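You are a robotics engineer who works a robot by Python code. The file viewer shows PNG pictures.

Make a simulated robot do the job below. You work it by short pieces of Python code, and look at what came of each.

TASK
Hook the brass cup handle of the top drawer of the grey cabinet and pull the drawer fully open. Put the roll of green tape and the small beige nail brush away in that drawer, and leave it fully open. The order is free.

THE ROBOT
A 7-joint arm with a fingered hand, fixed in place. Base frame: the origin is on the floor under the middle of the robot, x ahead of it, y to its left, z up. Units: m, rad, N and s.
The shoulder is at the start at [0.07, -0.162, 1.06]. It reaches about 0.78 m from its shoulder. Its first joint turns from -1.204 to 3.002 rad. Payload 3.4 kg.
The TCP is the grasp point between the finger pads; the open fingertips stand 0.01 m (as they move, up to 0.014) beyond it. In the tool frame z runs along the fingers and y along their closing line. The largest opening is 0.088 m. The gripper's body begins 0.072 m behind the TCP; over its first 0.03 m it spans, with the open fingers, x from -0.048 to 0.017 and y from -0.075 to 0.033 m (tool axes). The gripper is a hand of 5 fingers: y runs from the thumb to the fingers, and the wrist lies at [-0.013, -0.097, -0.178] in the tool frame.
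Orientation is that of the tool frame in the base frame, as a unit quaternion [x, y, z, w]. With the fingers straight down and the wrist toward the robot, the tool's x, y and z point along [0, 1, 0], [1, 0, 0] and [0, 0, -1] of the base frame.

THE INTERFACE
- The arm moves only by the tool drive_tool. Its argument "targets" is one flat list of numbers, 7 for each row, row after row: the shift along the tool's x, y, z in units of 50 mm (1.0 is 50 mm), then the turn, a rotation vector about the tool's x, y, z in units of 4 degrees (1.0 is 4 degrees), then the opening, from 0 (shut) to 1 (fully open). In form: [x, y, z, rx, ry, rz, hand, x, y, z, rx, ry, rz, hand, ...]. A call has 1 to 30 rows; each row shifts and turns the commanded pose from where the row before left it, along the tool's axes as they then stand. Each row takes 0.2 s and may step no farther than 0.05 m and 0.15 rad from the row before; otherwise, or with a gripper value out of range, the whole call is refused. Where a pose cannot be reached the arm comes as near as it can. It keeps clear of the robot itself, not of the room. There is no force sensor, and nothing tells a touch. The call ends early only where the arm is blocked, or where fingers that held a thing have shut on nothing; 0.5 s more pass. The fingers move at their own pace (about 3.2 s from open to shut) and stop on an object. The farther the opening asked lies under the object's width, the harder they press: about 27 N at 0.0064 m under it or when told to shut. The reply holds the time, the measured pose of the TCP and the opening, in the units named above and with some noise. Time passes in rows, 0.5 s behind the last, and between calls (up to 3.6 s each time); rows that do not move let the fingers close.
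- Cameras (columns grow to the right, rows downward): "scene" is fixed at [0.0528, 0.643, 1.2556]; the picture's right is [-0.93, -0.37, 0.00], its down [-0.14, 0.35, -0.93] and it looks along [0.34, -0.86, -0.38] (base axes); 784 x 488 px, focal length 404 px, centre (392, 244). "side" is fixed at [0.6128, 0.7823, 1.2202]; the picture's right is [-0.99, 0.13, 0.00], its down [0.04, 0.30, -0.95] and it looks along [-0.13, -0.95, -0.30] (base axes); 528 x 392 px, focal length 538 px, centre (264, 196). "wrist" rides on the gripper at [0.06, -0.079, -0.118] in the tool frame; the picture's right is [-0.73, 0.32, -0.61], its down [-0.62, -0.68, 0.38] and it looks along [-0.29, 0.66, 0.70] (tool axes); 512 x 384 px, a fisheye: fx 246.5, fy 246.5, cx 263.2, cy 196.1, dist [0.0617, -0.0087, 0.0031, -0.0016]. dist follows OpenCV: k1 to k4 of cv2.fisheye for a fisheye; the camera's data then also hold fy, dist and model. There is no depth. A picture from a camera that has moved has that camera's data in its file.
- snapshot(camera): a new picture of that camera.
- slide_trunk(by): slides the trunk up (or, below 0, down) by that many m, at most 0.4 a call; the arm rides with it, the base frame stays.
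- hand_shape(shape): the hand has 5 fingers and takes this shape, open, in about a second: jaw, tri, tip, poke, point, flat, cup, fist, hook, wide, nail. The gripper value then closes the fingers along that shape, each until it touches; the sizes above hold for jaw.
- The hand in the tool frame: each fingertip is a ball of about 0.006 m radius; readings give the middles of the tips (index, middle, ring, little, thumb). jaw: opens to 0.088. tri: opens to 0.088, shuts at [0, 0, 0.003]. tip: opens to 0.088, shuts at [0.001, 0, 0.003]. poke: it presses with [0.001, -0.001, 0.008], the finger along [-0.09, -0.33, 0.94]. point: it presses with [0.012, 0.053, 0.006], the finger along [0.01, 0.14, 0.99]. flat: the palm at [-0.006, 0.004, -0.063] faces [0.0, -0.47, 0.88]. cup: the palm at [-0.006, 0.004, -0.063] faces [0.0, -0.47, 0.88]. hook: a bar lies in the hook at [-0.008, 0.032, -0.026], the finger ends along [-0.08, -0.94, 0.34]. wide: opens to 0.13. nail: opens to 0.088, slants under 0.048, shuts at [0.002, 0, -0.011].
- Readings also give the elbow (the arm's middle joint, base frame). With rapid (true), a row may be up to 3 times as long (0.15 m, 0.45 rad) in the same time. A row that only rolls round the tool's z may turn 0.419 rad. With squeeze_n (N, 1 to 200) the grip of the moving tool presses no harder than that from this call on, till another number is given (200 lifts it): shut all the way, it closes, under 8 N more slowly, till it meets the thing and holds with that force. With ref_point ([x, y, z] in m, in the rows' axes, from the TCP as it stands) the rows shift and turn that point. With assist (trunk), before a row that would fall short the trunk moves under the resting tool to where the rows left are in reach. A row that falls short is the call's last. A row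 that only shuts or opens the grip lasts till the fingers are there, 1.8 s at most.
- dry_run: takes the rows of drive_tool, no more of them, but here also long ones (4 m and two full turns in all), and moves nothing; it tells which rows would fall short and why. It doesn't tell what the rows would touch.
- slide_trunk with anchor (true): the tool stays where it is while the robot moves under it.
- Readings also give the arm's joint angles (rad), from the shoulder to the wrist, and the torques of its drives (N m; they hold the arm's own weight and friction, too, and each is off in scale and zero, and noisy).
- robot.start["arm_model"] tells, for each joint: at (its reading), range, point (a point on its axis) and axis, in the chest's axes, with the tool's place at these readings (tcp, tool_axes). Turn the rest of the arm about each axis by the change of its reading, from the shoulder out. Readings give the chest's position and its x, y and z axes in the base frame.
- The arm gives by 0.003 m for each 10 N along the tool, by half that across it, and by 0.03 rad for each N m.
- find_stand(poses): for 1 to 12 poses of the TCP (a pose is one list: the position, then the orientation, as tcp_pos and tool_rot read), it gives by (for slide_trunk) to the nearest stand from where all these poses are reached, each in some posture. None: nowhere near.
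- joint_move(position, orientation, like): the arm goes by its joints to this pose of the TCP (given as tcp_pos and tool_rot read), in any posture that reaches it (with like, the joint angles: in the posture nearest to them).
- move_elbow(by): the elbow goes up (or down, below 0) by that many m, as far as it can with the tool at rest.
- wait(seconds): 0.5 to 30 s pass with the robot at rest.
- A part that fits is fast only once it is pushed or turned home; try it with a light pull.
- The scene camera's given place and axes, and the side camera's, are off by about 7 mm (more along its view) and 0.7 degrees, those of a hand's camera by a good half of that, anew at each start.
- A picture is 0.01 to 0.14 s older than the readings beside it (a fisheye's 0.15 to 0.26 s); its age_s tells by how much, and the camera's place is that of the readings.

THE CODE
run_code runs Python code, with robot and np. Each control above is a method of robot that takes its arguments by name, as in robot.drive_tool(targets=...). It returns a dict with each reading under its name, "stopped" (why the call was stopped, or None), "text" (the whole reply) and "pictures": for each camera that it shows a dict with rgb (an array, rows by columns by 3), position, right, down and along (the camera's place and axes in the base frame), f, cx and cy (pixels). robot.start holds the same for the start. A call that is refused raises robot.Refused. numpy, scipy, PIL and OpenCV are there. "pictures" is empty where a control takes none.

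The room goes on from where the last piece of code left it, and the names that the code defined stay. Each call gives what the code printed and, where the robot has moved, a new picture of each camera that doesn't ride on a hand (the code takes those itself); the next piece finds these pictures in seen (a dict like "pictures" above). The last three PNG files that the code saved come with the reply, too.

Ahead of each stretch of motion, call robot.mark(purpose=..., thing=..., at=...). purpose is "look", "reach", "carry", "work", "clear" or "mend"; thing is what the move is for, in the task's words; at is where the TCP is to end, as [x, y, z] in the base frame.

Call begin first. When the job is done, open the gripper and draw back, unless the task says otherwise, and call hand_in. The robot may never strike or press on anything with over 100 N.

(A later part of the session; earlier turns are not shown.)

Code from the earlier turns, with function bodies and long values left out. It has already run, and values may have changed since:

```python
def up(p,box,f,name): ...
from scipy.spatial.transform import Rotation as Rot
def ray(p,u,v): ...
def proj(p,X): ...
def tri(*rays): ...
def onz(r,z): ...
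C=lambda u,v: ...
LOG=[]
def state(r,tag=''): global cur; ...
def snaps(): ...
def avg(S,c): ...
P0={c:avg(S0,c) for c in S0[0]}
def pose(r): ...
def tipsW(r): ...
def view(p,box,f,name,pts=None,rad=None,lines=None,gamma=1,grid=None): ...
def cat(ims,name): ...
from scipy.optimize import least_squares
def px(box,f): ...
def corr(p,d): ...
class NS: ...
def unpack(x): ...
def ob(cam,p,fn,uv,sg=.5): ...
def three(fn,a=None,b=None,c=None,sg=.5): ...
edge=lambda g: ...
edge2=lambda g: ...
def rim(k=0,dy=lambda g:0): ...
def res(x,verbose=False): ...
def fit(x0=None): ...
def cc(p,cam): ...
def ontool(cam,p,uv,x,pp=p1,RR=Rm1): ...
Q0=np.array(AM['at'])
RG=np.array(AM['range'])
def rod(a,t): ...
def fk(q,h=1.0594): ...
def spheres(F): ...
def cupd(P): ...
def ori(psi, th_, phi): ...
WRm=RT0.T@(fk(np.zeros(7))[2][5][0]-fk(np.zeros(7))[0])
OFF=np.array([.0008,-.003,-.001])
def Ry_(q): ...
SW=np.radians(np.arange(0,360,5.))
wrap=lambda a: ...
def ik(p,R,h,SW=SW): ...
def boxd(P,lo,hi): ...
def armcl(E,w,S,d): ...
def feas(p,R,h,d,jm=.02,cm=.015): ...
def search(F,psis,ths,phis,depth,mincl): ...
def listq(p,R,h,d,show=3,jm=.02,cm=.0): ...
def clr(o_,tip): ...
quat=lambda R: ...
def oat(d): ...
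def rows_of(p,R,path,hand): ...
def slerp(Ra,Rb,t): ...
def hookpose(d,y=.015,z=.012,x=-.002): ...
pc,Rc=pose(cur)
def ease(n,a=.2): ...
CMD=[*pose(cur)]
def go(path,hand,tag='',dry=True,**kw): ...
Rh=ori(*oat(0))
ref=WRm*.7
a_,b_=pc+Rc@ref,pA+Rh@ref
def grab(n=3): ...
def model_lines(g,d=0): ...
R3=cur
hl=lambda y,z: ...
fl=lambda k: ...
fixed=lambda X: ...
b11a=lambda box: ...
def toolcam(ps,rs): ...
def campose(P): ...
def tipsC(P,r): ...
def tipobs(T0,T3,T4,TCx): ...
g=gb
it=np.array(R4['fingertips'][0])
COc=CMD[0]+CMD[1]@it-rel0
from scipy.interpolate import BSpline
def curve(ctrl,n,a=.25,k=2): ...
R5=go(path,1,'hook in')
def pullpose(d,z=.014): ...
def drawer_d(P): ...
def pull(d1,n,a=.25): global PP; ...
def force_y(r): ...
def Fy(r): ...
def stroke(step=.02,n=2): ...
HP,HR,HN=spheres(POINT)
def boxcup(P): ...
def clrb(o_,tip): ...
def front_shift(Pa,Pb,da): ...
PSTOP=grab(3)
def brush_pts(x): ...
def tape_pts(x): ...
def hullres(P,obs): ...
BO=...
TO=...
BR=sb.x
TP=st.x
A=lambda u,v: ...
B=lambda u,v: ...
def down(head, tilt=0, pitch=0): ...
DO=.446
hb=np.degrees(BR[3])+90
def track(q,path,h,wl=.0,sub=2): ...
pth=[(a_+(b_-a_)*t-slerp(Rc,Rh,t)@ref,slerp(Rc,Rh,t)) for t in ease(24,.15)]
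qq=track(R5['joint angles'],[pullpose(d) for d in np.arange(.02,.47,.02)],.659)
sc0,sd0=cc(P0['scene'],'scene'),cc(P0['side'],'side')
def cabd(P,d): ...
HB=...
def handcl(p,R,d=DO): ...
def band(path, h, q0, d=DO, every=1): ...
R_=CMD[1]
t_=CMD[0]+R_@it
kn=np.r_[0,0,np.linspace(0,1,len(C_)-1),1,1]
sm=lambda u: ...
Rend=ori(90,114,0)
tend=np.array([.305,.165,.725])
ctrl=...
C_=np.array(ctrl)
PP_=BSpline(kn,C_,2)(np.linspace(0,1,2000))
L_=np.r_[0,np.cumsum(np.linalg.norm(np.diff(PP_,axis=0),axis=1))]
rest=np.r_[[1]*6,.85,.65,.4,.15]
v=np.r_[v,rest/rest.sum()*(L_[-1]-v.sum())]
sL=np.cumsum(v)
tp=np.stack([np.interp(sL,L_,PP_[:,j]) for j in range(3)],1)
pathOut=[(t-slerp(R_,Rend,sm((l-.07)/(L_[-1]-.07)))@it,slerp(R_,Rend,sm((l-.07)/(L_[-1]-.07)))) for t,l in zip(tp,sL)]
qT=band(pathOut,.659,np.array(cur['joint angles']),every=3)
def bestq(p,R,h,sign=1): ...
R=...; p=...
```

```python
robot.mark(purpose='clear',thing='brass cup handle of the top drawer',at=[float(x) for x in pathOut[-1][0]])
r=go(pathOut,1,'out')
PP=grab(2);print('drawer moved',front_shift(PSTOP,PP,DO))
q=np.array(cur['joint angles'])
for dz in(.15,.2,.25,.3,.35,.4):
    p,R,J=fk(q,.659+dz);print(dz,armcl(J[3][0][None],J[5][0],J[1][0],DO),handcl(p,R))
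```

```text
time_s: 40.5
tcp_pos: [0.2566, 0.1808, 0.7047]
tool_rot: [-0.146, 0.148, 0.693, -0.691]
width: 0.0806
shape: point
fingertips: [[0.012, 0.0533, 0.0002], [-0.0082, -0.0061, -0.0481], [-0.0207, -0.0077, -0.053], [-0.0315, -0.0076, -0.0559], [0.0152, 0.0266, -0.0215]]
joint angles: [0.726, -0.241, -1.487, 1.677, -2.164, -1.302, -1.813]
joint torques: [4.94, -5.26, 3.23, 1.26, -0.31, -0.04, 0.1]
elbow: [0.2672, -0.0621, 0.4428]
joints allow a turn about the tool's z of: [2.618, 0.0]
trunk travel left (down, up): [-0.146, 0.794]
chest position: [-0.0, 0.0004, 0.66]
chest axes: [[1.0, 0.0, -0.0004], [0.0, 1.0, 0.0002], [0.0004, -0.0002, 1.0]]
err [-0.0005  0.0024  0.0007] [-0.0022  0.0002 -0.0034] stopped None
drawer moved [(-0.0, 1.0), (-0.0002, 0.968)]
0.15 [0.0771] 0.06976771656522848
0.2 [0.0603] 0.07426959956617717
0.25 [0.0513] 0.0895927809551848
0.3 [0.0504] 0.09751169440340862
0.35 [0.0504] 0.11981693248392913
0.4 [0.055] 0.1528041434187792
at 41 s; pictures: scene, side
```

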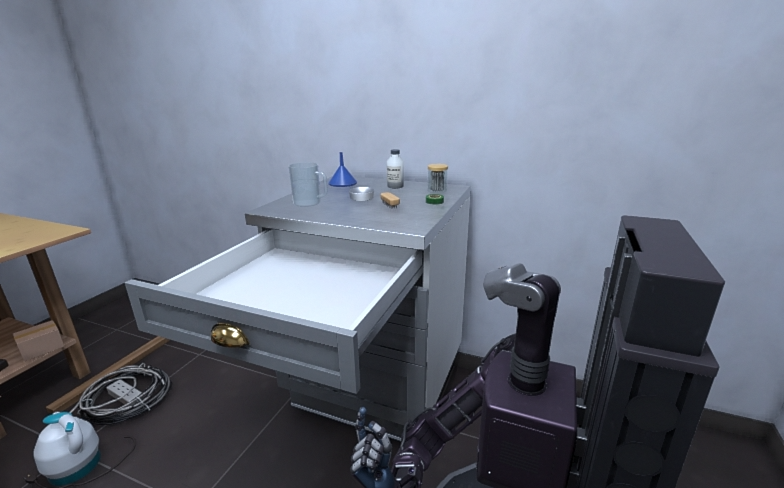

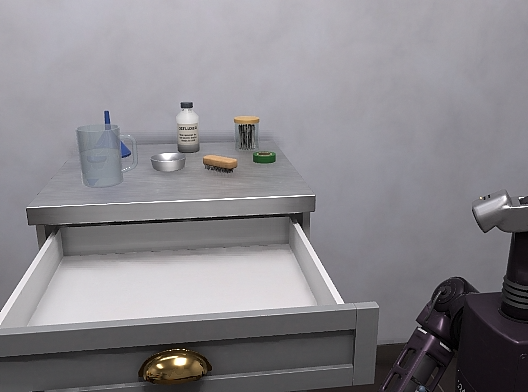

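```python
def summ(p,R,h):
    o=ik(np.array(p),R,h)
    if o is None: return 'far'
    Q,E,mg,w,S=o;out=''
    for sg in(1,-1):
        k=np.where((mg>.02)&(Q[:,5]*sg>0)&(Q[:,2]<.9))[0]
        if len(k): i=k[np.argmax(mg[k])];out+=' %+d n%d mg%.2f %s cl%.2f'%(sg,len(k),mg[i],Q[i].round(1).tolist(),armcl(E[k],w,S,DO).min())
    return out
for h in(1.06,1.14,1.22):
    print('h',h)
    for hd in(-55,-20,10):
        for z in(.878,.94): print('  tape',hd,z,summ([TP[0],TP[1],z],down(hd),h))
    for hd,ti in((hb,18),(hb,24),(hb-180,-18),(hb-180,-26)):
        for z in(.892,.95): print('  brush',round(hd),ti,z,summ([BR[0],BR[1],z],down(hd,ti),h))
```

```text
h 1.06
  tape -55 0.878  +1 n7 mg0.32 [1.7, 1.5, -1.7, 1.3, -2.0, 1.1, -2.3] cl0.14 -1 n7 mg0.32 [1.7, 1.5, -1.7, 1.3, 1.1, -1.1, 0.8] cl0.14
  tape -55 0.94  +1 n4 mg0.17 [2.4, 1.5, -2.2, 1.3, -2.0, 1.2, -2.4] cl0.19 -1 n4 mg0.17 [2.4, 1.5, -2.2, 1.3, 1.1, -1.2, 0.7] cl0.19
  tape -20 0.878  +1 n5 mg0.08 [0.3, 1.2, 0.3, 1.1, -2.1, 1.3, 2.9] cl0.14 -1 n10 mg0.47 [0.4, 1.5, -0.3, 1.1, 1.6, -0.9, -0.1] cl0.14
  tape -20 0.94  +1 n2 mg0.03 [0.6, 1.4, 0.0, 1.1, -1.9, 1.3, 3.0] cl0.19 -1 n7 mg0.30 [2.4, 1.5, -2.2, 1.1, 1.6, -1.1, -0.1] cl0.19
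  tape 10 0.878  +1 n12 mg0.28 [1.9, 1.4, -2.1, 0.6, -0.8, 1.1, 2.0] cl0.14 -1 n12 mg0.28 [1.9, 1.4, -2.1, 0.6, 2.4, -1.1, -1.1] cl0.14
  tape 10 0.94  +1 n8 mg0.15 [2.2, 1.3, -2.4, 0.6, -0.8, 1.2, 2.1] cl0.21 -1 n8 mg0.15 [2.2, 1.3, -2.4, 0.6, 2.4, -1.2, -1.1] cl0.21
  brush 45 18 0.892  +1 n16 mg0.36 [1.8, 1.1, -2.2, 0.7, -0.6, 1.0, 1.6] cl0.13 -1 n16 mg0.35 [1.8, 1.1, -2.0, 0.7, 2.4, -1.1, -1.6] cl0.13
  brush 45 18 0.95  +1 n12 mg0.26 [2.0, 1.1, -2.3, 0.6, -0.6, 1.2, 1.6] cl0.18 -1 n12 mg0.26 [2.0, 1.1, -2.3, 0.6, 2.5, -1.2, -1.5] cl0.18
  brush 45 24 0.892  +1 n16 mg0.50 [1.8, 1.2, -2.0, 0.9, -0.8, 0.9, 1.6] cl0.11 -1 n16 mg0.50 [1.8, 1.2, -2.0, 0.9, 2.3, -0.9, -1.5] cl0.11
  brush 45 24 0.95  +1 n13 mg0.40 [2.1, 1.2, -2.2, 0.9, -0.8, 1.0, 1.7] cl0.16 -1 n13 mg0.40 [2.1, 1.2, -2.2, 0.9, 2.3, -1.0, -1.5] cl0.16
  brush -135 -18 0.892 
  brush -135 -18 0.95 
  brush -135 -26 0.892 
  brush -135 -26 0.95 
h 1.14
  tape -55 0.878  +1 n17 mg0.57 [1.5, 1.5, -1.8, 1.3, -2.0, 0.8, -2.2] cl0.13 -1 n17 mg0.57 [1.5, 1.5, -1.8, 1.3, 1.1, -0.8, 1.0] cl0.13
  tape -55 0.94  +1 n9 mg0.36 [0.9, 1.5, -0.9, 1.3, -2.1, 1.1, -2.3] cl0.20 -1 n9 mg0.36 [0.9, 1.5, -0.9, 1.3, 1.1, -1.1, 0.9] cl0.20
  tape -20 0.878  +1 n19 mg0.19 [0.3, 1.0, 0.4, 1.1, -2.2, 1.2, 2.8] cl0.14 -1 n19 mg0.77 [1.4, 1.5, -1.7, 1.1, 1.9, -0.6, -0.2] cl0.14
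  tape -20 0.94  +1 n6 mg0.09 [0.3, 1.2, 0.3, 1.1, -2.1, 1.3, 2.9] cl0.20 -1 n12 mg0.56 [1.2, 1.6, -1.3, 1.1, 1.7, -0.9, -0.1] cl0.20
  tape 10 0.878  +1 n22 mg0.39 [1.5, 1.3, -2.1, 0.5, -0.4, 1.0, 1.8] cl0.14 -1 n19 mg0.36 [1.3, 1.3, -1.6, 0.5, 2.5, -1.1, -1.2] cl0.14
  tape 10 0.94  +1 n14 mg0.32 [1.8, 1.4, -2.2, 0.6, -0.7, 1.1, 2.0] cl0.21 -1 n14 mg0.32 [1.8, 1.4, -2.2, 0.6, 2.5, -1.1, -1.1] cl0.21
  brush 45 18 0.892  +1 n23 mg0.46 [1.6, 1.1, -2.1, 0.6, -0.4, 0.9, 1.4] cl0.15 -1 n20 mg0.42 [1.4, 1.1, -1.7, 0.6, 2.4, -1.0, -1.7] cl0.15
  brush 45 18 0.95  +1 n17 mg0.40 [1.8, 1.1, -2.1, 0.7, -0.6, 1.0, 1.5] cl0.19 -1 n17 mg0.38 [1.7, 1.1, -2.0, 0.7, 2.4, -1.0, -1.6] cl0.19
  brush 45 24 0.892  +1 n22 mg0.64 [1.5, 1.2, -1.9, 0.8, -0.7, 0.8, 1.5] cl0.13 -1 n21 mg0.58 [1.4, 1.2, -1.6, 0.8, 2.3, -0.8, -1.6] cl0.13
  brush 45 24 0.95  +1 n18 mg0.54 [1.7, 1.2, -1.9, 0.9, -0.8, 0.9, 1.6] cl0.17 -1 n18 mg0.54 [1.7, 1.2, -1.9, 0.9, 2.3, -0.9, -1.5] cl0.17
  brush -135 -18 0.892  +1 n2 mg0.03 [1.6, 0.6, -2.5, 0.6, -1.4, 1.4, -0.7] cl0.14 -1 n2 mg0.03 [1.6, 0.6, -2.5, 0.6, 1.7, -1.4, 2.4] cl0.14
  brush -135 -18 0.95 
  brush -135 -26 0.892  +1 n4 mg0.08 [1.7, 0.7, -2.4, 0.8, -1.7, 1.3, -0.5] cl0.11 -1 n4 mg0.08 [1.7, 0.7, -2.4, 0.8, 1.4, -1.3, 2.7] cl0.11
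  brush -135 -26 0.95 
h 1.22
  tape -55 0.878  +1 n20 mg0.78 [1.0, 1.4, -1.6, 1.1, -2.1, 0.6, -2.0] cl0.14 -1 n28 mg0.78 [1.0, 1.4, -1.6, 1.1, 1.1, -0.6, 1.1] cl0.14
  tape -55 0.94  +1 n18 mg0.61 [1.2, 1.5, -1.5, 1.2, -2.1, 0.8, -2.1] cl0.19 -1 n25 mg0.61 [1.2, 1.5, -1.5, 1.2, 1.1, -0.8, 1.0] cl0.14
  tape -20 0.878  +1 n29 mg0.43 [1.3, 1.4, -2.0, 0.9, -0.7, 0.4, 2.6] cl0.14 -1 n29 mg0.85 [0.6, 1.4, -1.0, 0.9, 1.9, -0.5, -0.4] cl0.14
  tape -20 0.94  +1 n22 mg0.21 [0.3, 1.0, 0.4, 1.0, -2.2, 1.2, 2.8] cl0.20 -1 n22 mg0.81 [1.1, 1.5, -1.4, 1.0, 1.9, -0.6, -0.2] cl0.20
  tape 10 0.878 far
  tape 10 0.94  +1 n27 mg0.38 [1.4, 1.2, -2.1, 0.4, -0.2, 1.0, 1.8] cl0.21 -1 n23 mg0.35 [1.2, 1.3, -1.6, 0.4, 2.5, -1.1, -1.3] cl0.21
  brush 45 18 0.892 far
  brush 45 18 0.95  +1 n25 mg0.47 [1.5, 1.0, -2.0, 0.5, -0.4, 0.9, 1.3] cl0.21 -1 n22 mg0.42 [1.4, 1.1, -1.7, 0.5, 2.4, -1.0, -1.7] cl0.21
  brush 45 24 0.892  +1 n34 mg0.56 [1.3, 1.0, -2.0, 0.6, -0.2, 0.7, 1.1] cl0.15 -1 n29 mg0.56 [1.0, 1.1, -1.3, 0.6, 2.3, -0.8, -1.8] cl0.15
  brush 45 24 0.95  +1 n25 mg0.65 [1.4, 1.2, -1.9, 0.8, -0.6, 0.8, 1.4] cl0.19 -1 n22 mg0.58 [1.2, 1.2, -1.4, 0.8, 2.2, -0.8, -1.6] cl0.19
  brush -135 -18 0.892 far
  brush -135 -18 0.95  +1 n3 mg0.06 [1.6, 0.6, -2.5, 0.5, -1.4, 1.3, -0.8] cl0.20 -1 n3 mg0.06 [1.6, 0.6, -2.5, 0.5, 1.7, -1.3, 2.4] cl0.20
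  brush -135 -26 0.892  +1 n17 mg0.19 [1.4, 0.6, -2.3, 0.6, -1.7, 1.2, -0.5] cl0.13 -1 n17 mg0.19 [1.4, 0.6, -2.3, 0.6, 1.5, -1.2, 2.7] cl0.13
  brush -135 -26 0.95  +1 n6 mg0.11 [1.6, 0.7, -2.4, 0.8, -1.7, 1.3, -0.4] cl0.18 -1 n6 mg0.11 [1.6, 0.7, -2.4, 0.8, 1.4, -1.3, 2.7] cl0.18
at 41 s; pictures: none, as the robot has not moved
```

```python
qT=np.array(cur['joint angles'])
RB_=down(np.degrees(BR[3]))
for h in(1.06,1.16):
    print('h',h)
    for z in(.895,.95,.98): print(' brush',z,summ([BR[0],BR[1],z],RB_,h))
    for p,hd in(([.58,-.06,.757],0),([.58,-.06,.9],0),([.56,-.25,.95],-20),([.50,-.19,.74],-25),([.50,-.19,.9],-25),([.46,-.35,.93],-40)): print(' place',p,summ(p,down(hd),h))
    pa,Ra=CMD[0]+[0,0,h-.66],CMD[1];pb=np.array([BR[0]-.005,BR[1]+.012,.96])
    print(np.degrees(Rot.from_matrix(RB_@Ra.T).as_rotvec()))
    qb=bestq(pb,RB_,h)
    for t in np.linspace(0,1,7):
        p,R,J=fk(qT+(qb-qT)*t,h);print('  ',p.round(2),'E',J[3][0].round(2),'W',J[5][0].round(2),'axis',(R@[0,.6,.8]).round(2),(slerp(Ra,RB_,t)@[0,.6,.8]).round(2))
```

```text
h 1.06
 brush 0.895  +1 n12 mg0.39 [1.9, 1.2, -2.1, 1.2, -1.9, 1.0, -2.2] cl0.12 -1 n12 mg0.39 [1.9, 1.2, -2.1, 1.2, 1.3, -1.0, 0.9] cl0.12
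 brush 0.95  +1 n9 mg0.31 [2.1, 1.1, -2.2, 1.2, -1.8, 1.1, -2.3] cl0.17 -1 n9 mg0.31 [2.1, 1.1, -2.2, 1.2, 1.3, -1.1, 0.8] cl0.17
 brush 0.98  +1 n8 mg0.27 [2.2, 1.1, -2.2, 1.1, -1.8, 1.1, -2.3] cl0.20 -1 n8 mg0.27 [2.2, 1.1, -2.2, 1.1, 1.4, -1.1, 0.8] cl0.20
 place [0.58, -0.06, 0.757]  +1 n16 mg0.48 [1.6, 0.4, -2.1, 1.6, -2.3, 0.9, -1.6] cl0.01 -1 n16 mg0.48 [1.6, 0.4, -2.1, 1.6, 0.8, -0.9, 1.6] cl0.01
 place [0.58, -0.06, 0.9]  +1 n12 mg0.44 [2.0, 0.4, -2.1, 1.7, -1.9, 1.0, -1.7] cl0.15 -1 n12 mg0.44 [2.0, 0.4, -2.1, 1.7, 1.2, -1.0, 1.4] cl0.15
 place [0.56, -0.25, 0.95]  +1 n7 mg0.31 [2.2, 0.9, -2.2, 1.8, -1.8, 1.1, -1.8] cl0.20 -1 n7 mg0.31 [2.2, 0.9, -2.2, 1.8, 1.3, -1.1, 1.3] cl0.20
 place [0.5, -0.19, 0.74]  +1 n8 mg0.26 [1.7, 0.7, -2.3, 2.0, -2.4, 1.2, -1.1] cl0.05 -1 n8 mg0.26 [1.7, 0.7, -2.3, 2.0, 0.7, -1.2, 2.1] cl0.05
 place [0.5, -0.19, 0.9]  +1 n5 mg0.22 [2.2, 0.8, -2.3, 2.1, -2.0, 1.2, -1.3] cl0.20 -1 n5 mg0.22 [2.2, 0.8, -2.3, 2.1, 1.1, -1.2, 1.8] cl0.20
 place [0.46, -0.35, 0.93]  +1 n1 mg0.03 [2.4, 1.2, -2.4, 2.1, -2.0, 1.4, -1.6] cl0.20 -1 n1 mg0.03 [2.4, 1.2, -2.4, 2.1, 1.1, -1.4, 1.5] cl0.20
[154.9862 -64.0223  32.9433]
   [0.26 0.18 1.11] E [ 0.27 -0.06  0.84] W [0.24 0.19 0.9 ] axis [0.22 0.   0.98] [ 0.22 -0.    0.97]
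   [0.31 0.25 1.03] E [ 0.32 -0.13  0.88] W [0.33 0.13 0.87] axis [0.02 0.63 0.78] [ 0.06 -0.42  0.91]
   [0.43 0.24 0.92] E [ 0.36 -0.2   0.95] W [0.43 0.04 0.88] axis [0.14 0.96 0.25] [-0.02 -0.77  0.64]
   [0.58 0.1  0.87] E [ 0.36 -0.27  1.01] W [ 0.51 -0.08  0.93] axis [ 0.48  0.84 -0.25] [-0.02 -0.97  0.23]
   [ 0.67 -0.12  0.88] E [ 0.32 -0.34  1.08] W [ 0.54 -0.21  1.01] axis [ 0.76  0.37 -0.54] [ 0.07 -0.97 -0.21]
   [ 0.66 -0.35  0.93] E [ 0.27 -0.39  1.12] W [ 0.52 -0.34  1.09] axis [ 0.73 -0.15 -0.67] [ 0.23 -0.77 -0.59]
   [ 0.54 -0.52  0.96] E [ 0.2  -0.43  1.13] W [ 0.46 -0.46  1.14] axis [ 0.43 -0.42 -0.8 ] [ 0.43 -0.42 -0.8 ]
h 1.16
 brush 0.895  +1 n20 mg0.57 [1.6, 1.2, -2.0, 1.1, -2.0, 0.8, -2.1] cl0.09 -1 n32 mg0.57 [1.6, 1.2, -2.0, 1.1, 1.2, -0.8, 1.0] cl0.08
 brush 0.95  +1 n16 mg0.46 [1.7, 1.2, -2.0, 1.2, -1.9, 1.0, -2.2] cl0.12 -1 n16 mg0.46 [1.7, 1.2, -2.0, 1.2, 1.2, -1.0, 1.0] cl0.12
 brush 0.98  +1 n13 mg0.42 [1.9, 1.2, -2.0, 1.2, -1.9, 1.0, -2.2] cl0.20 -1 n13 mg0.42 [1.9, 1.2, -2.0, 1.2, 1.2, -1.0, 0.9] cl0.20
 place [0.58, -0.06, 0.757]  +1 n17 mg0.40 [1.4, 0.3, -2.2, 1.4, -2.5, 0.8, -1.5] cl0.07 -1 n33 mg0.55 [1.3, 0.4, -2.0, 1.4, 0.6, -0.9, 1.6] cl0.06
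 place [0.58, -0.06, 0.9]  +1 n14 mg0.45 [1.7, 0.5, -2.1, 1.7, -2.2, 1.0, -1.6] cl0.14 -1 n14 mg0.45 [1.7, 0.5, -2.1, 1.7, 0.9, -1.0, 1.5] cl0.14
 place [0.56, -0.25, 0.95]  +1 n10 mg0.34 [2.0, 0.9, -2.2, 1.8, -2.1, 1.0, -1.6] cl0.21 -1 n10 mg0.34 [2.0, 0.9, -2.2, 1.8, 1.0, -1.0, 1.5] cl0.21
 place [0.5, -0.19, 0.74]  +1 n14 mg0.22 [1.5, 0.6, -2.3, 1.7, -2.6, 1.0, -0.9] cl0.06 -1 n34 mg0.32 [1.4, 0.6, -2.2, 1.7, 0.5, -1.1, 2.1] cl0.06
 place [0.5, -0.19, 0.9]  +1 n6 mg0.23 [1.9, 0.7, -2.3, 2.1, -2.3, 1.2, -1.1] cl0.21 -1 n6 mg0.23 [1.9, 0.7, -2.3, 2.1, 0.8, -1.2, 2.0] cl0.21
 place [0.46, -0.35, 0.93]  +1 n3 mg0.15 [2.1, 1.2, -2.4, 2.1, -2.3, 1.2, -1.4] cl0.20 -1 n3 mg0.15 [2.1, 1.2, -2.4, 2.1, 0.9, -1.2, 1.7] cl0.20
[154.9862 -64.0223  32.9433]
   [0.26 0.18 1.21] E [ 0.27 -0.06  0.94] W [0.24 0.19 1.  ] axis [0.22 0.   0.98] [ 0.22 -0.    0.97]
   [0.3  0.25 1.12] E [ 0.32 -0.13  0.97] W [0.33 0.13 0.96] axis [0.05 0.6  0.8 ] [ 0.06 -0.42  0.91]
   [0.41 0.23 1.01] E [ 0.34 -0.21  1.02] W [0.42 0.04 0.95] axis [0.14 0.94 0.31] [-0.02 -0.77  0.64]
   [0.55 0.11 0.93] E [ 0.35 -0.28  1.08] W [ 0.49 -0.08  0.98] axis [ 0.43  0.88 -0.21] [-0.02 -0.97  0.23]
   [ 0.64 -0.1   0.91] E [ 0.32 -0.34  1.13] W [ 0.52 -0.21  1.03] axis [ 0.7   0.47 -0.55] [ 0.07 -0.97 -0.21]
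   [ 0.64 -0.33  0.94] E [ 0.27 -0.4   1.17] W [ 0.51 -0.34  1.09] axis [ 0.71 -0.06 -0.71] [ 0.23 -0.77 -0.59]
   [ 0.54 -0.52  0.96] E [ 0.2  -0.44  1.19] W [ 0.46 -0.46  1.14] axis [ 0.43 -0.42 -0.8 ] [ 0.43 -0.42 -0.8 ]
at 41 s; pictures: none, as the robot has not moved
```

```python
robot.mark(purpose='reach',thing='small beige nail brush',at=[float(BR[0]),float(BR[1]),.896])
h0=cur['chest position'][2]
r=robot.slide_trunk(by=.4);print(r['stopped'],r['tcp_pos'])
if r['stopped'] is None:
    r=robot.slide_trunk(by=.1);state(r,'up')
    r=robot.hand_shape(shape='wide');state(r,'wide')
CMD[0]=CMD[0]+[0,0,.5];H=cur['chest position'][2];print(pose(cur)[0]-CMD[0])
PP=grab(1);print('drawer moved',front_shift(PSTOP,PP,DO))
qT=np.array(cur['joint angles']);pb=np.array([BR[0]-.002,BR[1]+.008,.955]);qb=bestq(pb,RB_,H)
def bez(x,t):
    t=np.asarray(t)[:,None];return (1-t)**3*qT+3*(1-t)**2*t*x[:7]+3*(1-t)*t*t*x[7:]+t**3*qb
ts=np.linspace(0,1,17)
def cost(x):
    Q=bez(x,ts);F=[fk(q,H) for q in Q];X=np.array([f[0] for f in F])
    rot=np.array([Rot.from_matrix(a[1].T@b[1]).as_rotvec() for a,b in zip(F[:-1],F[1:])])
    return np.r_[np.diff(X,axis=0).ravel(),.09*np.diff(Q,axis=0).ravel(),.12*rot.ravel(),2*np.maximum(0,.955-X[:,2]),np.maximum(0,np.abs(Q[1:]-RG.mean(1))-np.diff(RG)[:,0]/2+.12).ravel()]
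so=least_squares(cost,np.r_[qT+(qb-qT)/3,qT+2*(qb-qT)/3],max_nfev=40)
tt=np.linspace(0,1,200);Q=bez(so.x,tt);F=[fk(q,H) for q in Q]
ds=[max(np.linalg.norm(b[0]-a[0])/.05,np.linalg.norm(Rot.from_matrix(a[1].T@b[1]).as_rotvec())/.15) for a,b in zip(F[:-1],F[1:])];L_=np.r_[0,np.cumsum(ds)];print('rows needed',L_[-1])
tk=np.interp(ease(30,.12)*L_[-1],L_,tt)
e0=CMD[0]-F[0][0];e1=pb-F[-1][0];dR0=CMD[1]@F[0][1].T
pathB=[(fk(q,H)[0]+e0*(1-t)+e1*t,slerp(dR0,np.eye(3),t)@fk(q,H)[1]) for q,t in zip(bez(so.x,tk),tk)]
pathB=[(p,Rot.from_matrix(R).as_matrix()) for p,R in pathB];pathB[-1]=(pb,RB_)
band(pathB,H,qT,every=3)
print(bez(so.x,tk)[::3].round(2))
print(robot.dry_run(targets=rows_of(*CMD,pathB+[(pb-[0,0,.06],RB_)],1))['text'])
```

```text
None [0.2584, 0.1803, 1.1041]
time_s: 47.6
tcp_pos: [0.2579, 0.182, 1.2038]
tool_rot: [-0.146, 0.148, 0.693, -0.691]
width: 0.0806
shape: point
fingertips: [[0.012, 0.0533, 0.0002], [-0.0082, -0.0061, -0.0481], [-0.0207, -0.0077, -0.053], [-0.0315, -0.0076, -0.0559], [0.0152, 0.0266, -0.0215]]
joint angles: [0.726, -0.241, -1.491, 1.674, -2.164, -1.306, -1.813]
joint torques: [4.87, -5.95, 3.6, 2.03, -0.16, 0.11, 0.03]
elbow: [0.2696, -0.0594, 0.9414]
trunk travel left (down, up): [-0.646, 0.294]
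chest position: [0.0004, 0.0007, 1.1604]
chest axes: [[1.0, 0.0, -0.0005], [0.0, 1.0, 0.0002], [0.0005, -0.0002, 1.0]]
time_s: 48.5
tcp_pos: [0.2578, 0.1821, 1.205]
tool_rot: [-0.147, 0.147, 0.693, -0.69]
width: 0.1077
shape: wide
fingertips: [[0.0043, 0.0691, -0.0128], [-0.0096, 0.0662, -0.0087], [-0.0243, 0.0659, -0.0111], [-0.0381, 0.0582, -0.0229], [0.0027, -0.0685, -0.0092]]
joint angles: [0.728, -0.243, -1.489, 1.676, -2.164, -1.306, -1.815]
joint torques: [4.83, -5.18, 3.3, 1.5, -0.18, 0.04, 0.0]
elbow: [0.2696, -0.0594, 0.9414]
trunk travel left (down, up): [-0.646, 0.294]
chest position: [0.0003, 0.0007, 1.1603]
chest axes: [[1.0, 0.0, -0.0004], [0.0, 1.0, 0.0002], [0.0004, -0.0002, 1.0]]
[0.0007 0.0037 0.001 ]
drawer moved [(-0.0, 0.999), (-0.0, 0.975)]
rows needed 22.823762609399424
0 tcp [0.26  0.175 1.2  ] n 10 arm cl min 0.111 likely 0.135 hand 0.227 q [ 0.43 -0.27 -1.26  1.7  -2.51 -1.05 -1.56] E [ 0.2  -0.06  0.9 ] Exmax 0.28
3 tcp [0.299 0.125 1.158] n 12 arm cl min 0.096 likely 0.101 hand 0.164 q [ 0.44  0.07 -1.18  1.89 -2.48 -0.86 -1.48] E [ 0.21 -0.16  0.88] Exmax 0.32
6 tcp [0.34  0.065 1.127] n 14 arm cl min 0.074 likely 0.088 hand 0.167 q [ 0.51  0.49 -1.11  2.08 -2.37 -0.64 -1.46] E [ 0.22 -0.29  0.92] Exmax 0.34
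9 tcp [0.376 0.01  1.105] n 15 arm cl min 0.106 likely 0.108 hand 0.177 q [ 0.56  0.84 -1.03  2.2  -2.26 -0.43 -1.47] E [ 0.2  -0.38  0.98] Exmax 0.33
12 tcp [ 0.414 -0.053  1.084] n 10 arm cl min 0.132 likely 0.134 hand 0.184 q [ 0.61  1.14 -0.96  2.24 -2.15 -0.23 -1.5 ] E [ 0.17 -0.44  1.05] Exmax 0.24
15 tcp [ 0.454 -0.136  1.06 ] n 5 arm cl min 0.156 likely 0.156 hand 0.163 q [ 0.72  1.39 -0.99  2.19 -2.18 -0.06 -1.42] E [ 0.13 -0.46  1.11] Exmax 0.16
18 tcp [ 0.49  -0.24   1.029] n 17 arm cl min 0.125 likely 0.184 hand 0.142 q [ 0.2   1.47 -0.36  2.06 -1.66  0.27 -1.98] E [ 0.11 -0.47  1.12] Exmax 0.16
21 tcp [ 0.514 -0.351  0.99 ] n 14 arm cl min 0.149 likely 0.201 hand 0.102 q [ 0.4   1.47 -0.47  1.82 -1.75  0.6  -2.02] E [ 0.11 -0.47  1.13] Exmax 0.16
24 tcp [ 0.529 -0.449  0.959] n 14 arm cl min 0.158 likely 0.211 hand 0.071 q [ 0.99  1.38 -0.99  1.54 -1.9   0.91 -2.12] E [ 0.15 -0.46  1.13] Exmax 0.18
27 tcp [ 0.54  -0.517  0.953] n 14 arm cl min 0.176 likely 0.218 hand 0.065 q [ 1.19  1.23 -1.13  1.28 -2.14  1.14 -2.24] E [ 0.19 -0.45  1.12] Exmax 0.21
29 tcp [ 0.542 -0.529  0.955] n 15 arm cl min 0.175 likely 0.220 hand 0.067 q [ 1.24  1.2  -1.18  1.23 -2.19  1.17 -2.27] E [ 0.2  -0.44  1.13] Exmax 0.22
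[[ 0.73 -0.22 -1.49  1.69 -2.16 -1.3  -1.81]
 [ 0.8   0.15 -1.55  1.89 -2.07 -1.19 -1.79]
 [ 0.93  0.57 -1.61  2.08 -1.95 -1.   -1.78]
 [ 1.07  0.92 -1.66  2.2  -1.85 -0.77 -1.79]
 [ 1.24  1.2  -1.71  2.24 -1.77 -0.5  -1.81]
 [ 1.42  1.41 -1.77  2.2  -1.7  -0.19 -1.85]
 [ 1.6   1.53 -1.83  2.06 -1.67  0.15 -1.91]
 [ 1.75  1.52 -1.92  1.82 -1.7   0.48 -1.98]
 [ 1.84  1.39 -2.02  1.54 -1.79  0.74 -2.05]
 [ 1.87  1.22 -2.11  1.28 -1.9   0.9  -2.11]]
Traceback (most recent call last):
  File "code43", line 27, in <module>
    print(robot.dry_run(targets=rows_of(*CMD,pathB+[(pb-[0,0,.06],RB_)],1))['text'])
          ~~~~~~~~~~~~~^^^^^^^^^^^^^^^^^^^^^^^^^^^^^^^^^^^^^^^^^^^^^^^^^^^^
Refused: targets must be a list of 7 to 210 entries
at 49 s; pictures: scene, side
```

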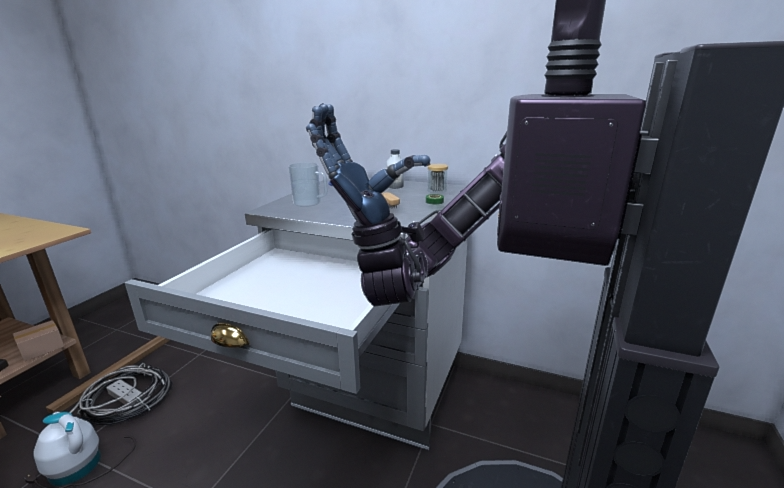

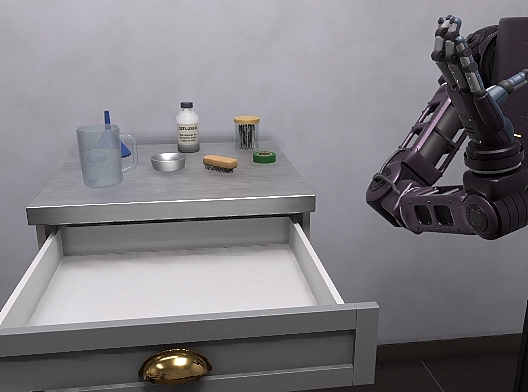

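```python
so=least_squares(lambda x:np.r_[cost(x),np.maximum(0,bez(x,ts)[:,1]-1.25)],so.x,max_nfev=40)
Q=bez(so.x,tt);F=[fk(q,H) for q in Q]
ds=[max(np.linalg.norm(b[0]-a[0])/.05,np.linalg.norm(Rot.from_matrix(a[1].T@b[1]).as_rotvec())/.15) for a,b in zip(F[:-1],F[1:])];L_=np.r_[0,np.cumsum(ds)];print('rows needed',L_[-1])
tk=np.interp(ease(30,.14)*L_[-1],L_,tt)
pathB=[(fk(q,H)[0]+e0*(1-t)+e1*t,slerp(dR0,np.eye(3),t)@fk(q,H)[1]) for q,t in zip(bez(so.x,tk),tk)]
pathB=[(p,Rot.from_matrix(R).as_matrix()) for p,R in pathB];pathB[-1]=(pb,RB_)
band(pathB,H,qT,every=3)
RBh=go(pathB,.88,'to brush')
if RBh:
    PB=grab(2)
    def outline(P): return [P[:20][list(range(20))+[0]],P[-20:][list(range(20))+[0]]]
    view(cc(PB['wrist'],'wrist'),(100,90,400,384),4,'a.png',tipsC(PB,RBh),.006,lines=outline(brush_pts(BR)),gamma=.8)
    cat([view(cc(PB['scene'],'scene'),(360,140,430,215),10,None,tipsC(PB,RBh),.006,gamma=.7),view(cc(PB['side'],'side'),(185,105,255,180),10,None,tipsC(PB,RBh),.006,gamma=.7)],'b.png')
    print(campose(PB)[0]-CMD[0])
```

```text
rows needed 22.6871267687718
0 tcp [0.26  0.176 1.201] n 10 arm cl min 0.111 likely 0.135 hand 0.228 q [ 0.44 -0.27 -1.26  1.69 -2.51 -1.05 -1.56] E [ 0.2  -0.05  0.9 ] Exmax 0.28
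3 tcp [0.296 0.14  1.168] n 12 arm cl min 0.096 likely 0.106 hand 0.173 q [ 0.47  0.   -1.19  1.83 -2.51 -0.89 -1.46] E [ 0.22 -0.14  0.89] Exmax 0.32
6 tcp [0.346 0.09  1.137] n 15 arm cl min 0.066 likely 0.077 hand 0.163 q [ 0.57  0.4  -1.13  2.   -2.42 -0.65 -1.4 ] E [ 0.24 -0.26  0.92] Exmax 0.36
9 tcp [0.392 0.046 1.112] n 16 arm cl min 0.091 likely 0.094 hand 0.181 q [ 0.68  0.71 -1.09  2.09 -2.33 -0.41 -1.37] E [ 0.24 -0.35  0.97] Exmax 0.35
12 tcp [ 0.44  -0.007  1.081] n 12 arm cl min 0.123 likely 0.134 hand 0.193 q [ 0.93  1.   -1.27  2.11 -2.08 -0.25 -1.5 ] E [ 0.23 -0.41  1.05] Exmax 0.30
15 tcp [ 0.487 -0.078  1.045] n 7 arm cl min 0.158 likely 0.158 hand 0.177 q [ 1.38  1.18 -1.7   2.06 -1.82 -0.1  -1.66] E [ 0.21 -0.44  1.13] Exmax 0.25
18 tcp [ 0.526 -0.171  1.009] n 20 arm cl min 0.089 likely 0.181 hand 0.140 q [ 0.85  1.21 -0.91  1.93 -1.7   0.52 -1.95] E [ 0.18 -0.44  1.09] Exmax 0.21
21 tcp [ 0.551 -0.282  0.98 ] n 16 arm cl min 0.127 likely 0.207 hand 0.096 q [ 1.07  1.26 -1.08  1.74 -1.78  0.79 -2.  ] E [ 0.18 -0.45  1.11] Exmax 0.21
24 tcp [ 0.557 -0.407  0.965] n 14 arm cl min 0.169 likely 0.222 hand 0.077 q [ 1.19  1.24 -1.13  1.49 -1.94  1.06 -2.12] E [ 0.19 -0.45  1.12] Exmax 0.21
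27 tcp [ 0.546 -0.51   0.957] n 15 arm cl min 0.173 likely 0.223 hand 0.069 q [ 1.35  1.22 -1.33  1.27 -2.1   1.12 -2.21] E [ 0.2  -0.44  1.14] Exmax 0.22
29 tcp [ 0.542 -0.529  0.955] n 15 arm cl min 0.175 likely 0.220 hand 0.067 q [ 1.24  1.2  -1.18  1.23 -2.19  1.17 -2.27] E [ 0.2  -0.44  1.13] Exmax 0.22
time_s: 55.6
tcp_pos: [0.5437, -0.5288, 0.9578]
tool_rot: [0.924, 0.383, 0.0, 0.0]
width: 0.1131
shape: wide
fingertips: [[0.0047, 0.0623, -0.0058], [-0.0087, 0.0625, -0.0036], [-0.0235, 0.0637, -0.0076], [-0.0371, 0.0604, -0.0253], [-0.0009, -0.0623, -0.0065]]
joint angles: [1.909, 1.171, -2.18, 1.232, -1.904, 0.927, -2.114]
joint torques: [6.66, -3.37, 4.62, -1.34, -0.44, -0.51, 0.08]
elbow: [0.2076, -0.4354, 1.1911]
joints allow a turn about the tool's z of: [1.047, -0.524]
trunk travel left (down, up): [-0.646, 0.294]
chest position: [0.0001, -0.0034, 1.1588]
chest axes: [[1.0, 0.0, -0.0007], [0.0, 1.0, 0.0025], [0.0007, -0.0025, 1.0]]
err [0.0013 0.0004 0.0028] [ 0.      0.     -0.0014] stopped None
[0.001  0.0008 0.0013]
at 56 s; pictures: scene, side, a.png, b.png
```

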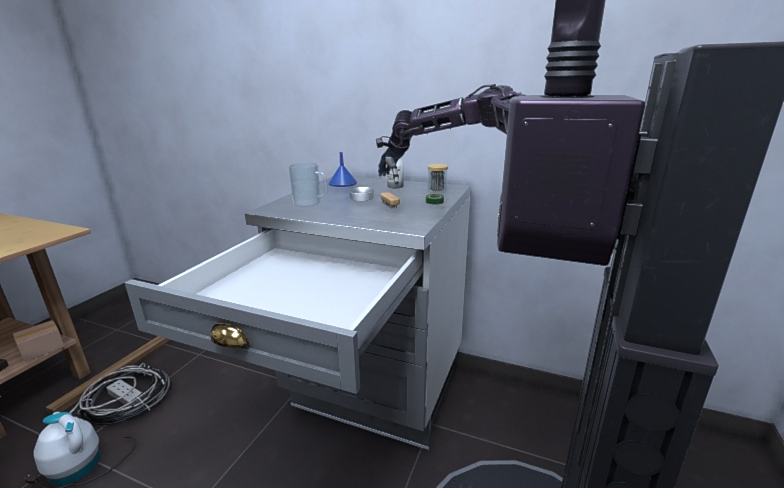

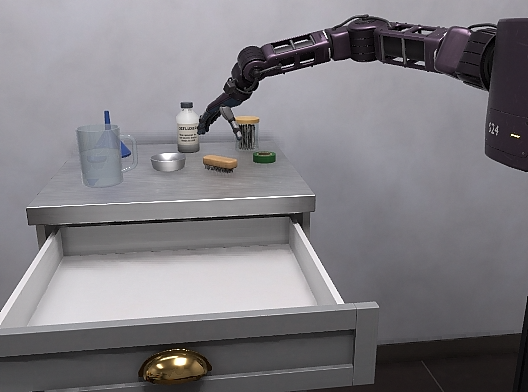

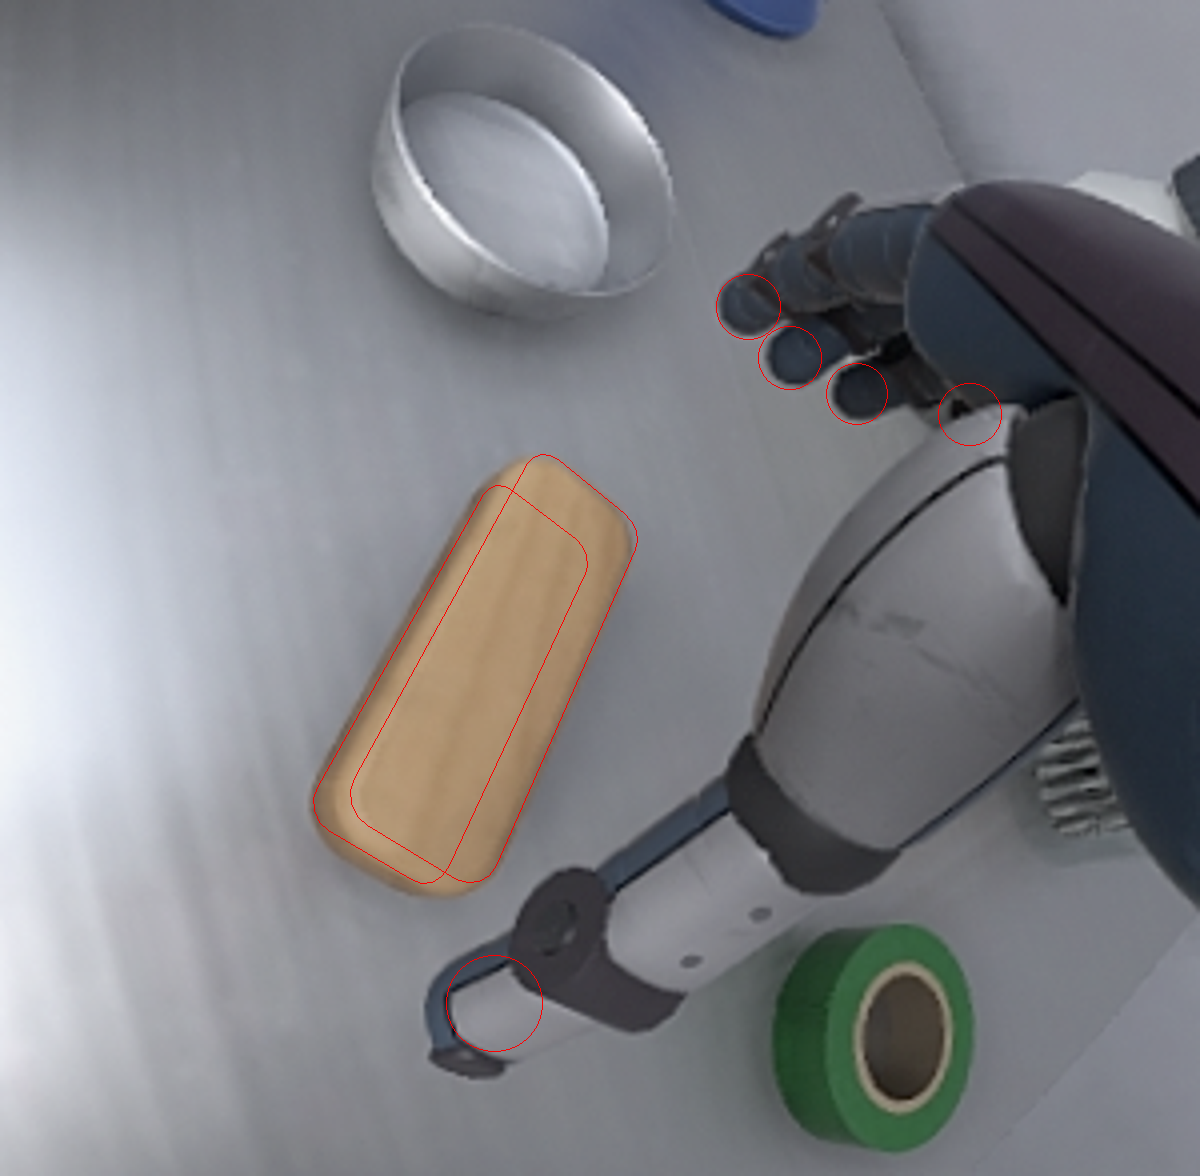

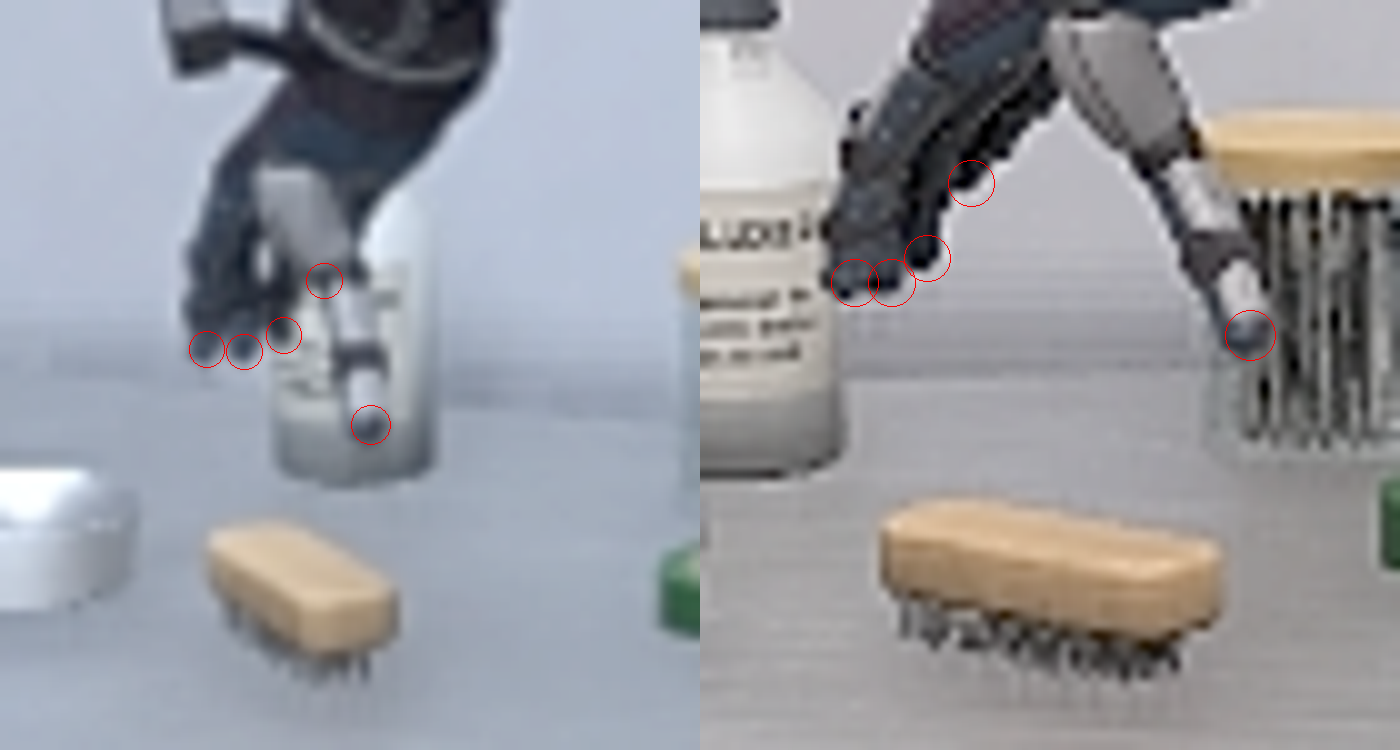

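```python
wB=cc(PB['wrist'],'wrist');k4=px((100,90),4)
BO2=BO+[(wB,[k4(*u) for u in[(540,453),(600,492),(634,545),(568,710),(502,865),(450,897),(370,874),(310,805),(385,655),(470,500),(505,467)]])]
TO2=TO+[(wB,[k4(*u) for u in[(900,924),(955,968),(973,1035),(950,1115),(888,1151),(820,1136),(780,1085),(773,1030),(795,962),(845,929)]])]
sb=least_squares(lambda x:hullres(brush_pts(x),BO2),BR,x_scale=[.01,.01,.01,.2,.01,.01,.01]);BR=sb.x;print(BR,np.degrees(BR[3]),sb.fun.std())
st=least_squares(lambda x:hullres(tape_pts(x),TO2)+[(x[2]-g.zt)/.001],TP,x_scale=.01);TP=st.x;print(TP,st.fun.std())
EC=campose(PB)[0]-CMD[0]
Rg=down(np.degrees(BR[3]));pg=np.array([BR[0],BR[1],BR[2]-.0095])+Rg@[.0015,0,0]-EC
assert np.linalg.norm(pg[:2]-[.544,-.537])<.006
p_,Rs=CMD
tp=curve([p_,[pg[0],pg[1],pg[2]+.035],pg],7,a=.35)
path=[(t,slerp(Rs,Rg,min(1,(i+1)/4))) for i,t in enumerate(tp)]
robot.mark(purpose='reach',thing='small beige nail brush',at=[float(x) for x in pg])
r=go(path+[(pg,Rg)]*2,[.88,.88,.87,.86,.85,.84,.83,0,0],'grip brush',squeeze_n=12)
PG=grab(1);RBg=cur
view(cc(PG['wrist'],'wrist'),(150,110,400,384),4,'a.png',gamma=.8)
cat([view(PG['scene'],(360,150,430,225),10,None,gamma=.7),view(PG['side'],(185,115,255,190),10,None,gamma=.7)],'b.png')
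```

```text
[ 0.5438 -0.5361  0.9052 -0.7639  0.0928  0.0341  0.0207] -43.770280901852225 0.2989641347705358
[ 0.4187 -0.6286  0.8691  0.0304  0.0202] 0.45632085342424694
time_s: 58.9
tcp_pos: [0.544, -0.5348, 0.8971]
tool_rot: [0.92, 0.391, 0.001, -0.003]
width: 0.0915
shape: wide
fingertips: [[0.0052, 0.0512, 0.0019], [-0.0091, 0.05, 0.0032], [-0.0232, 0.0442, 0.0004], [-0.0367, 0.044, -0.0135], [-0.0002, -0.0515, 0.0002]]
joint angles: [1.737, 1.134, -2.183, 1.145, -1.899, 0.759, -2.084]
joint torques: [5.93, -2.0, 3.79, -1.31, -0.27, -0.22, 0.09]
elbow: [0.2166, -0.432, 1.1699]
joints allow a turn about the tool's z of: [1.047, -0.349]
trunk travel left (down, up): [-0.646, 0.294]
chest position: [-0.0002, -0.0032, 1.1589]
chest axes: [[1.0, 0.0, -0.0004], [0.0, 1.0, 0.0023], [0.0004, -0.0023, 1.0]]
err [0.0001 0.0011 0.0027] [ 0.0063  0.0005 -0.0031] stopped None
at 59 s; pictures: scene, side, a.png, b.png
```

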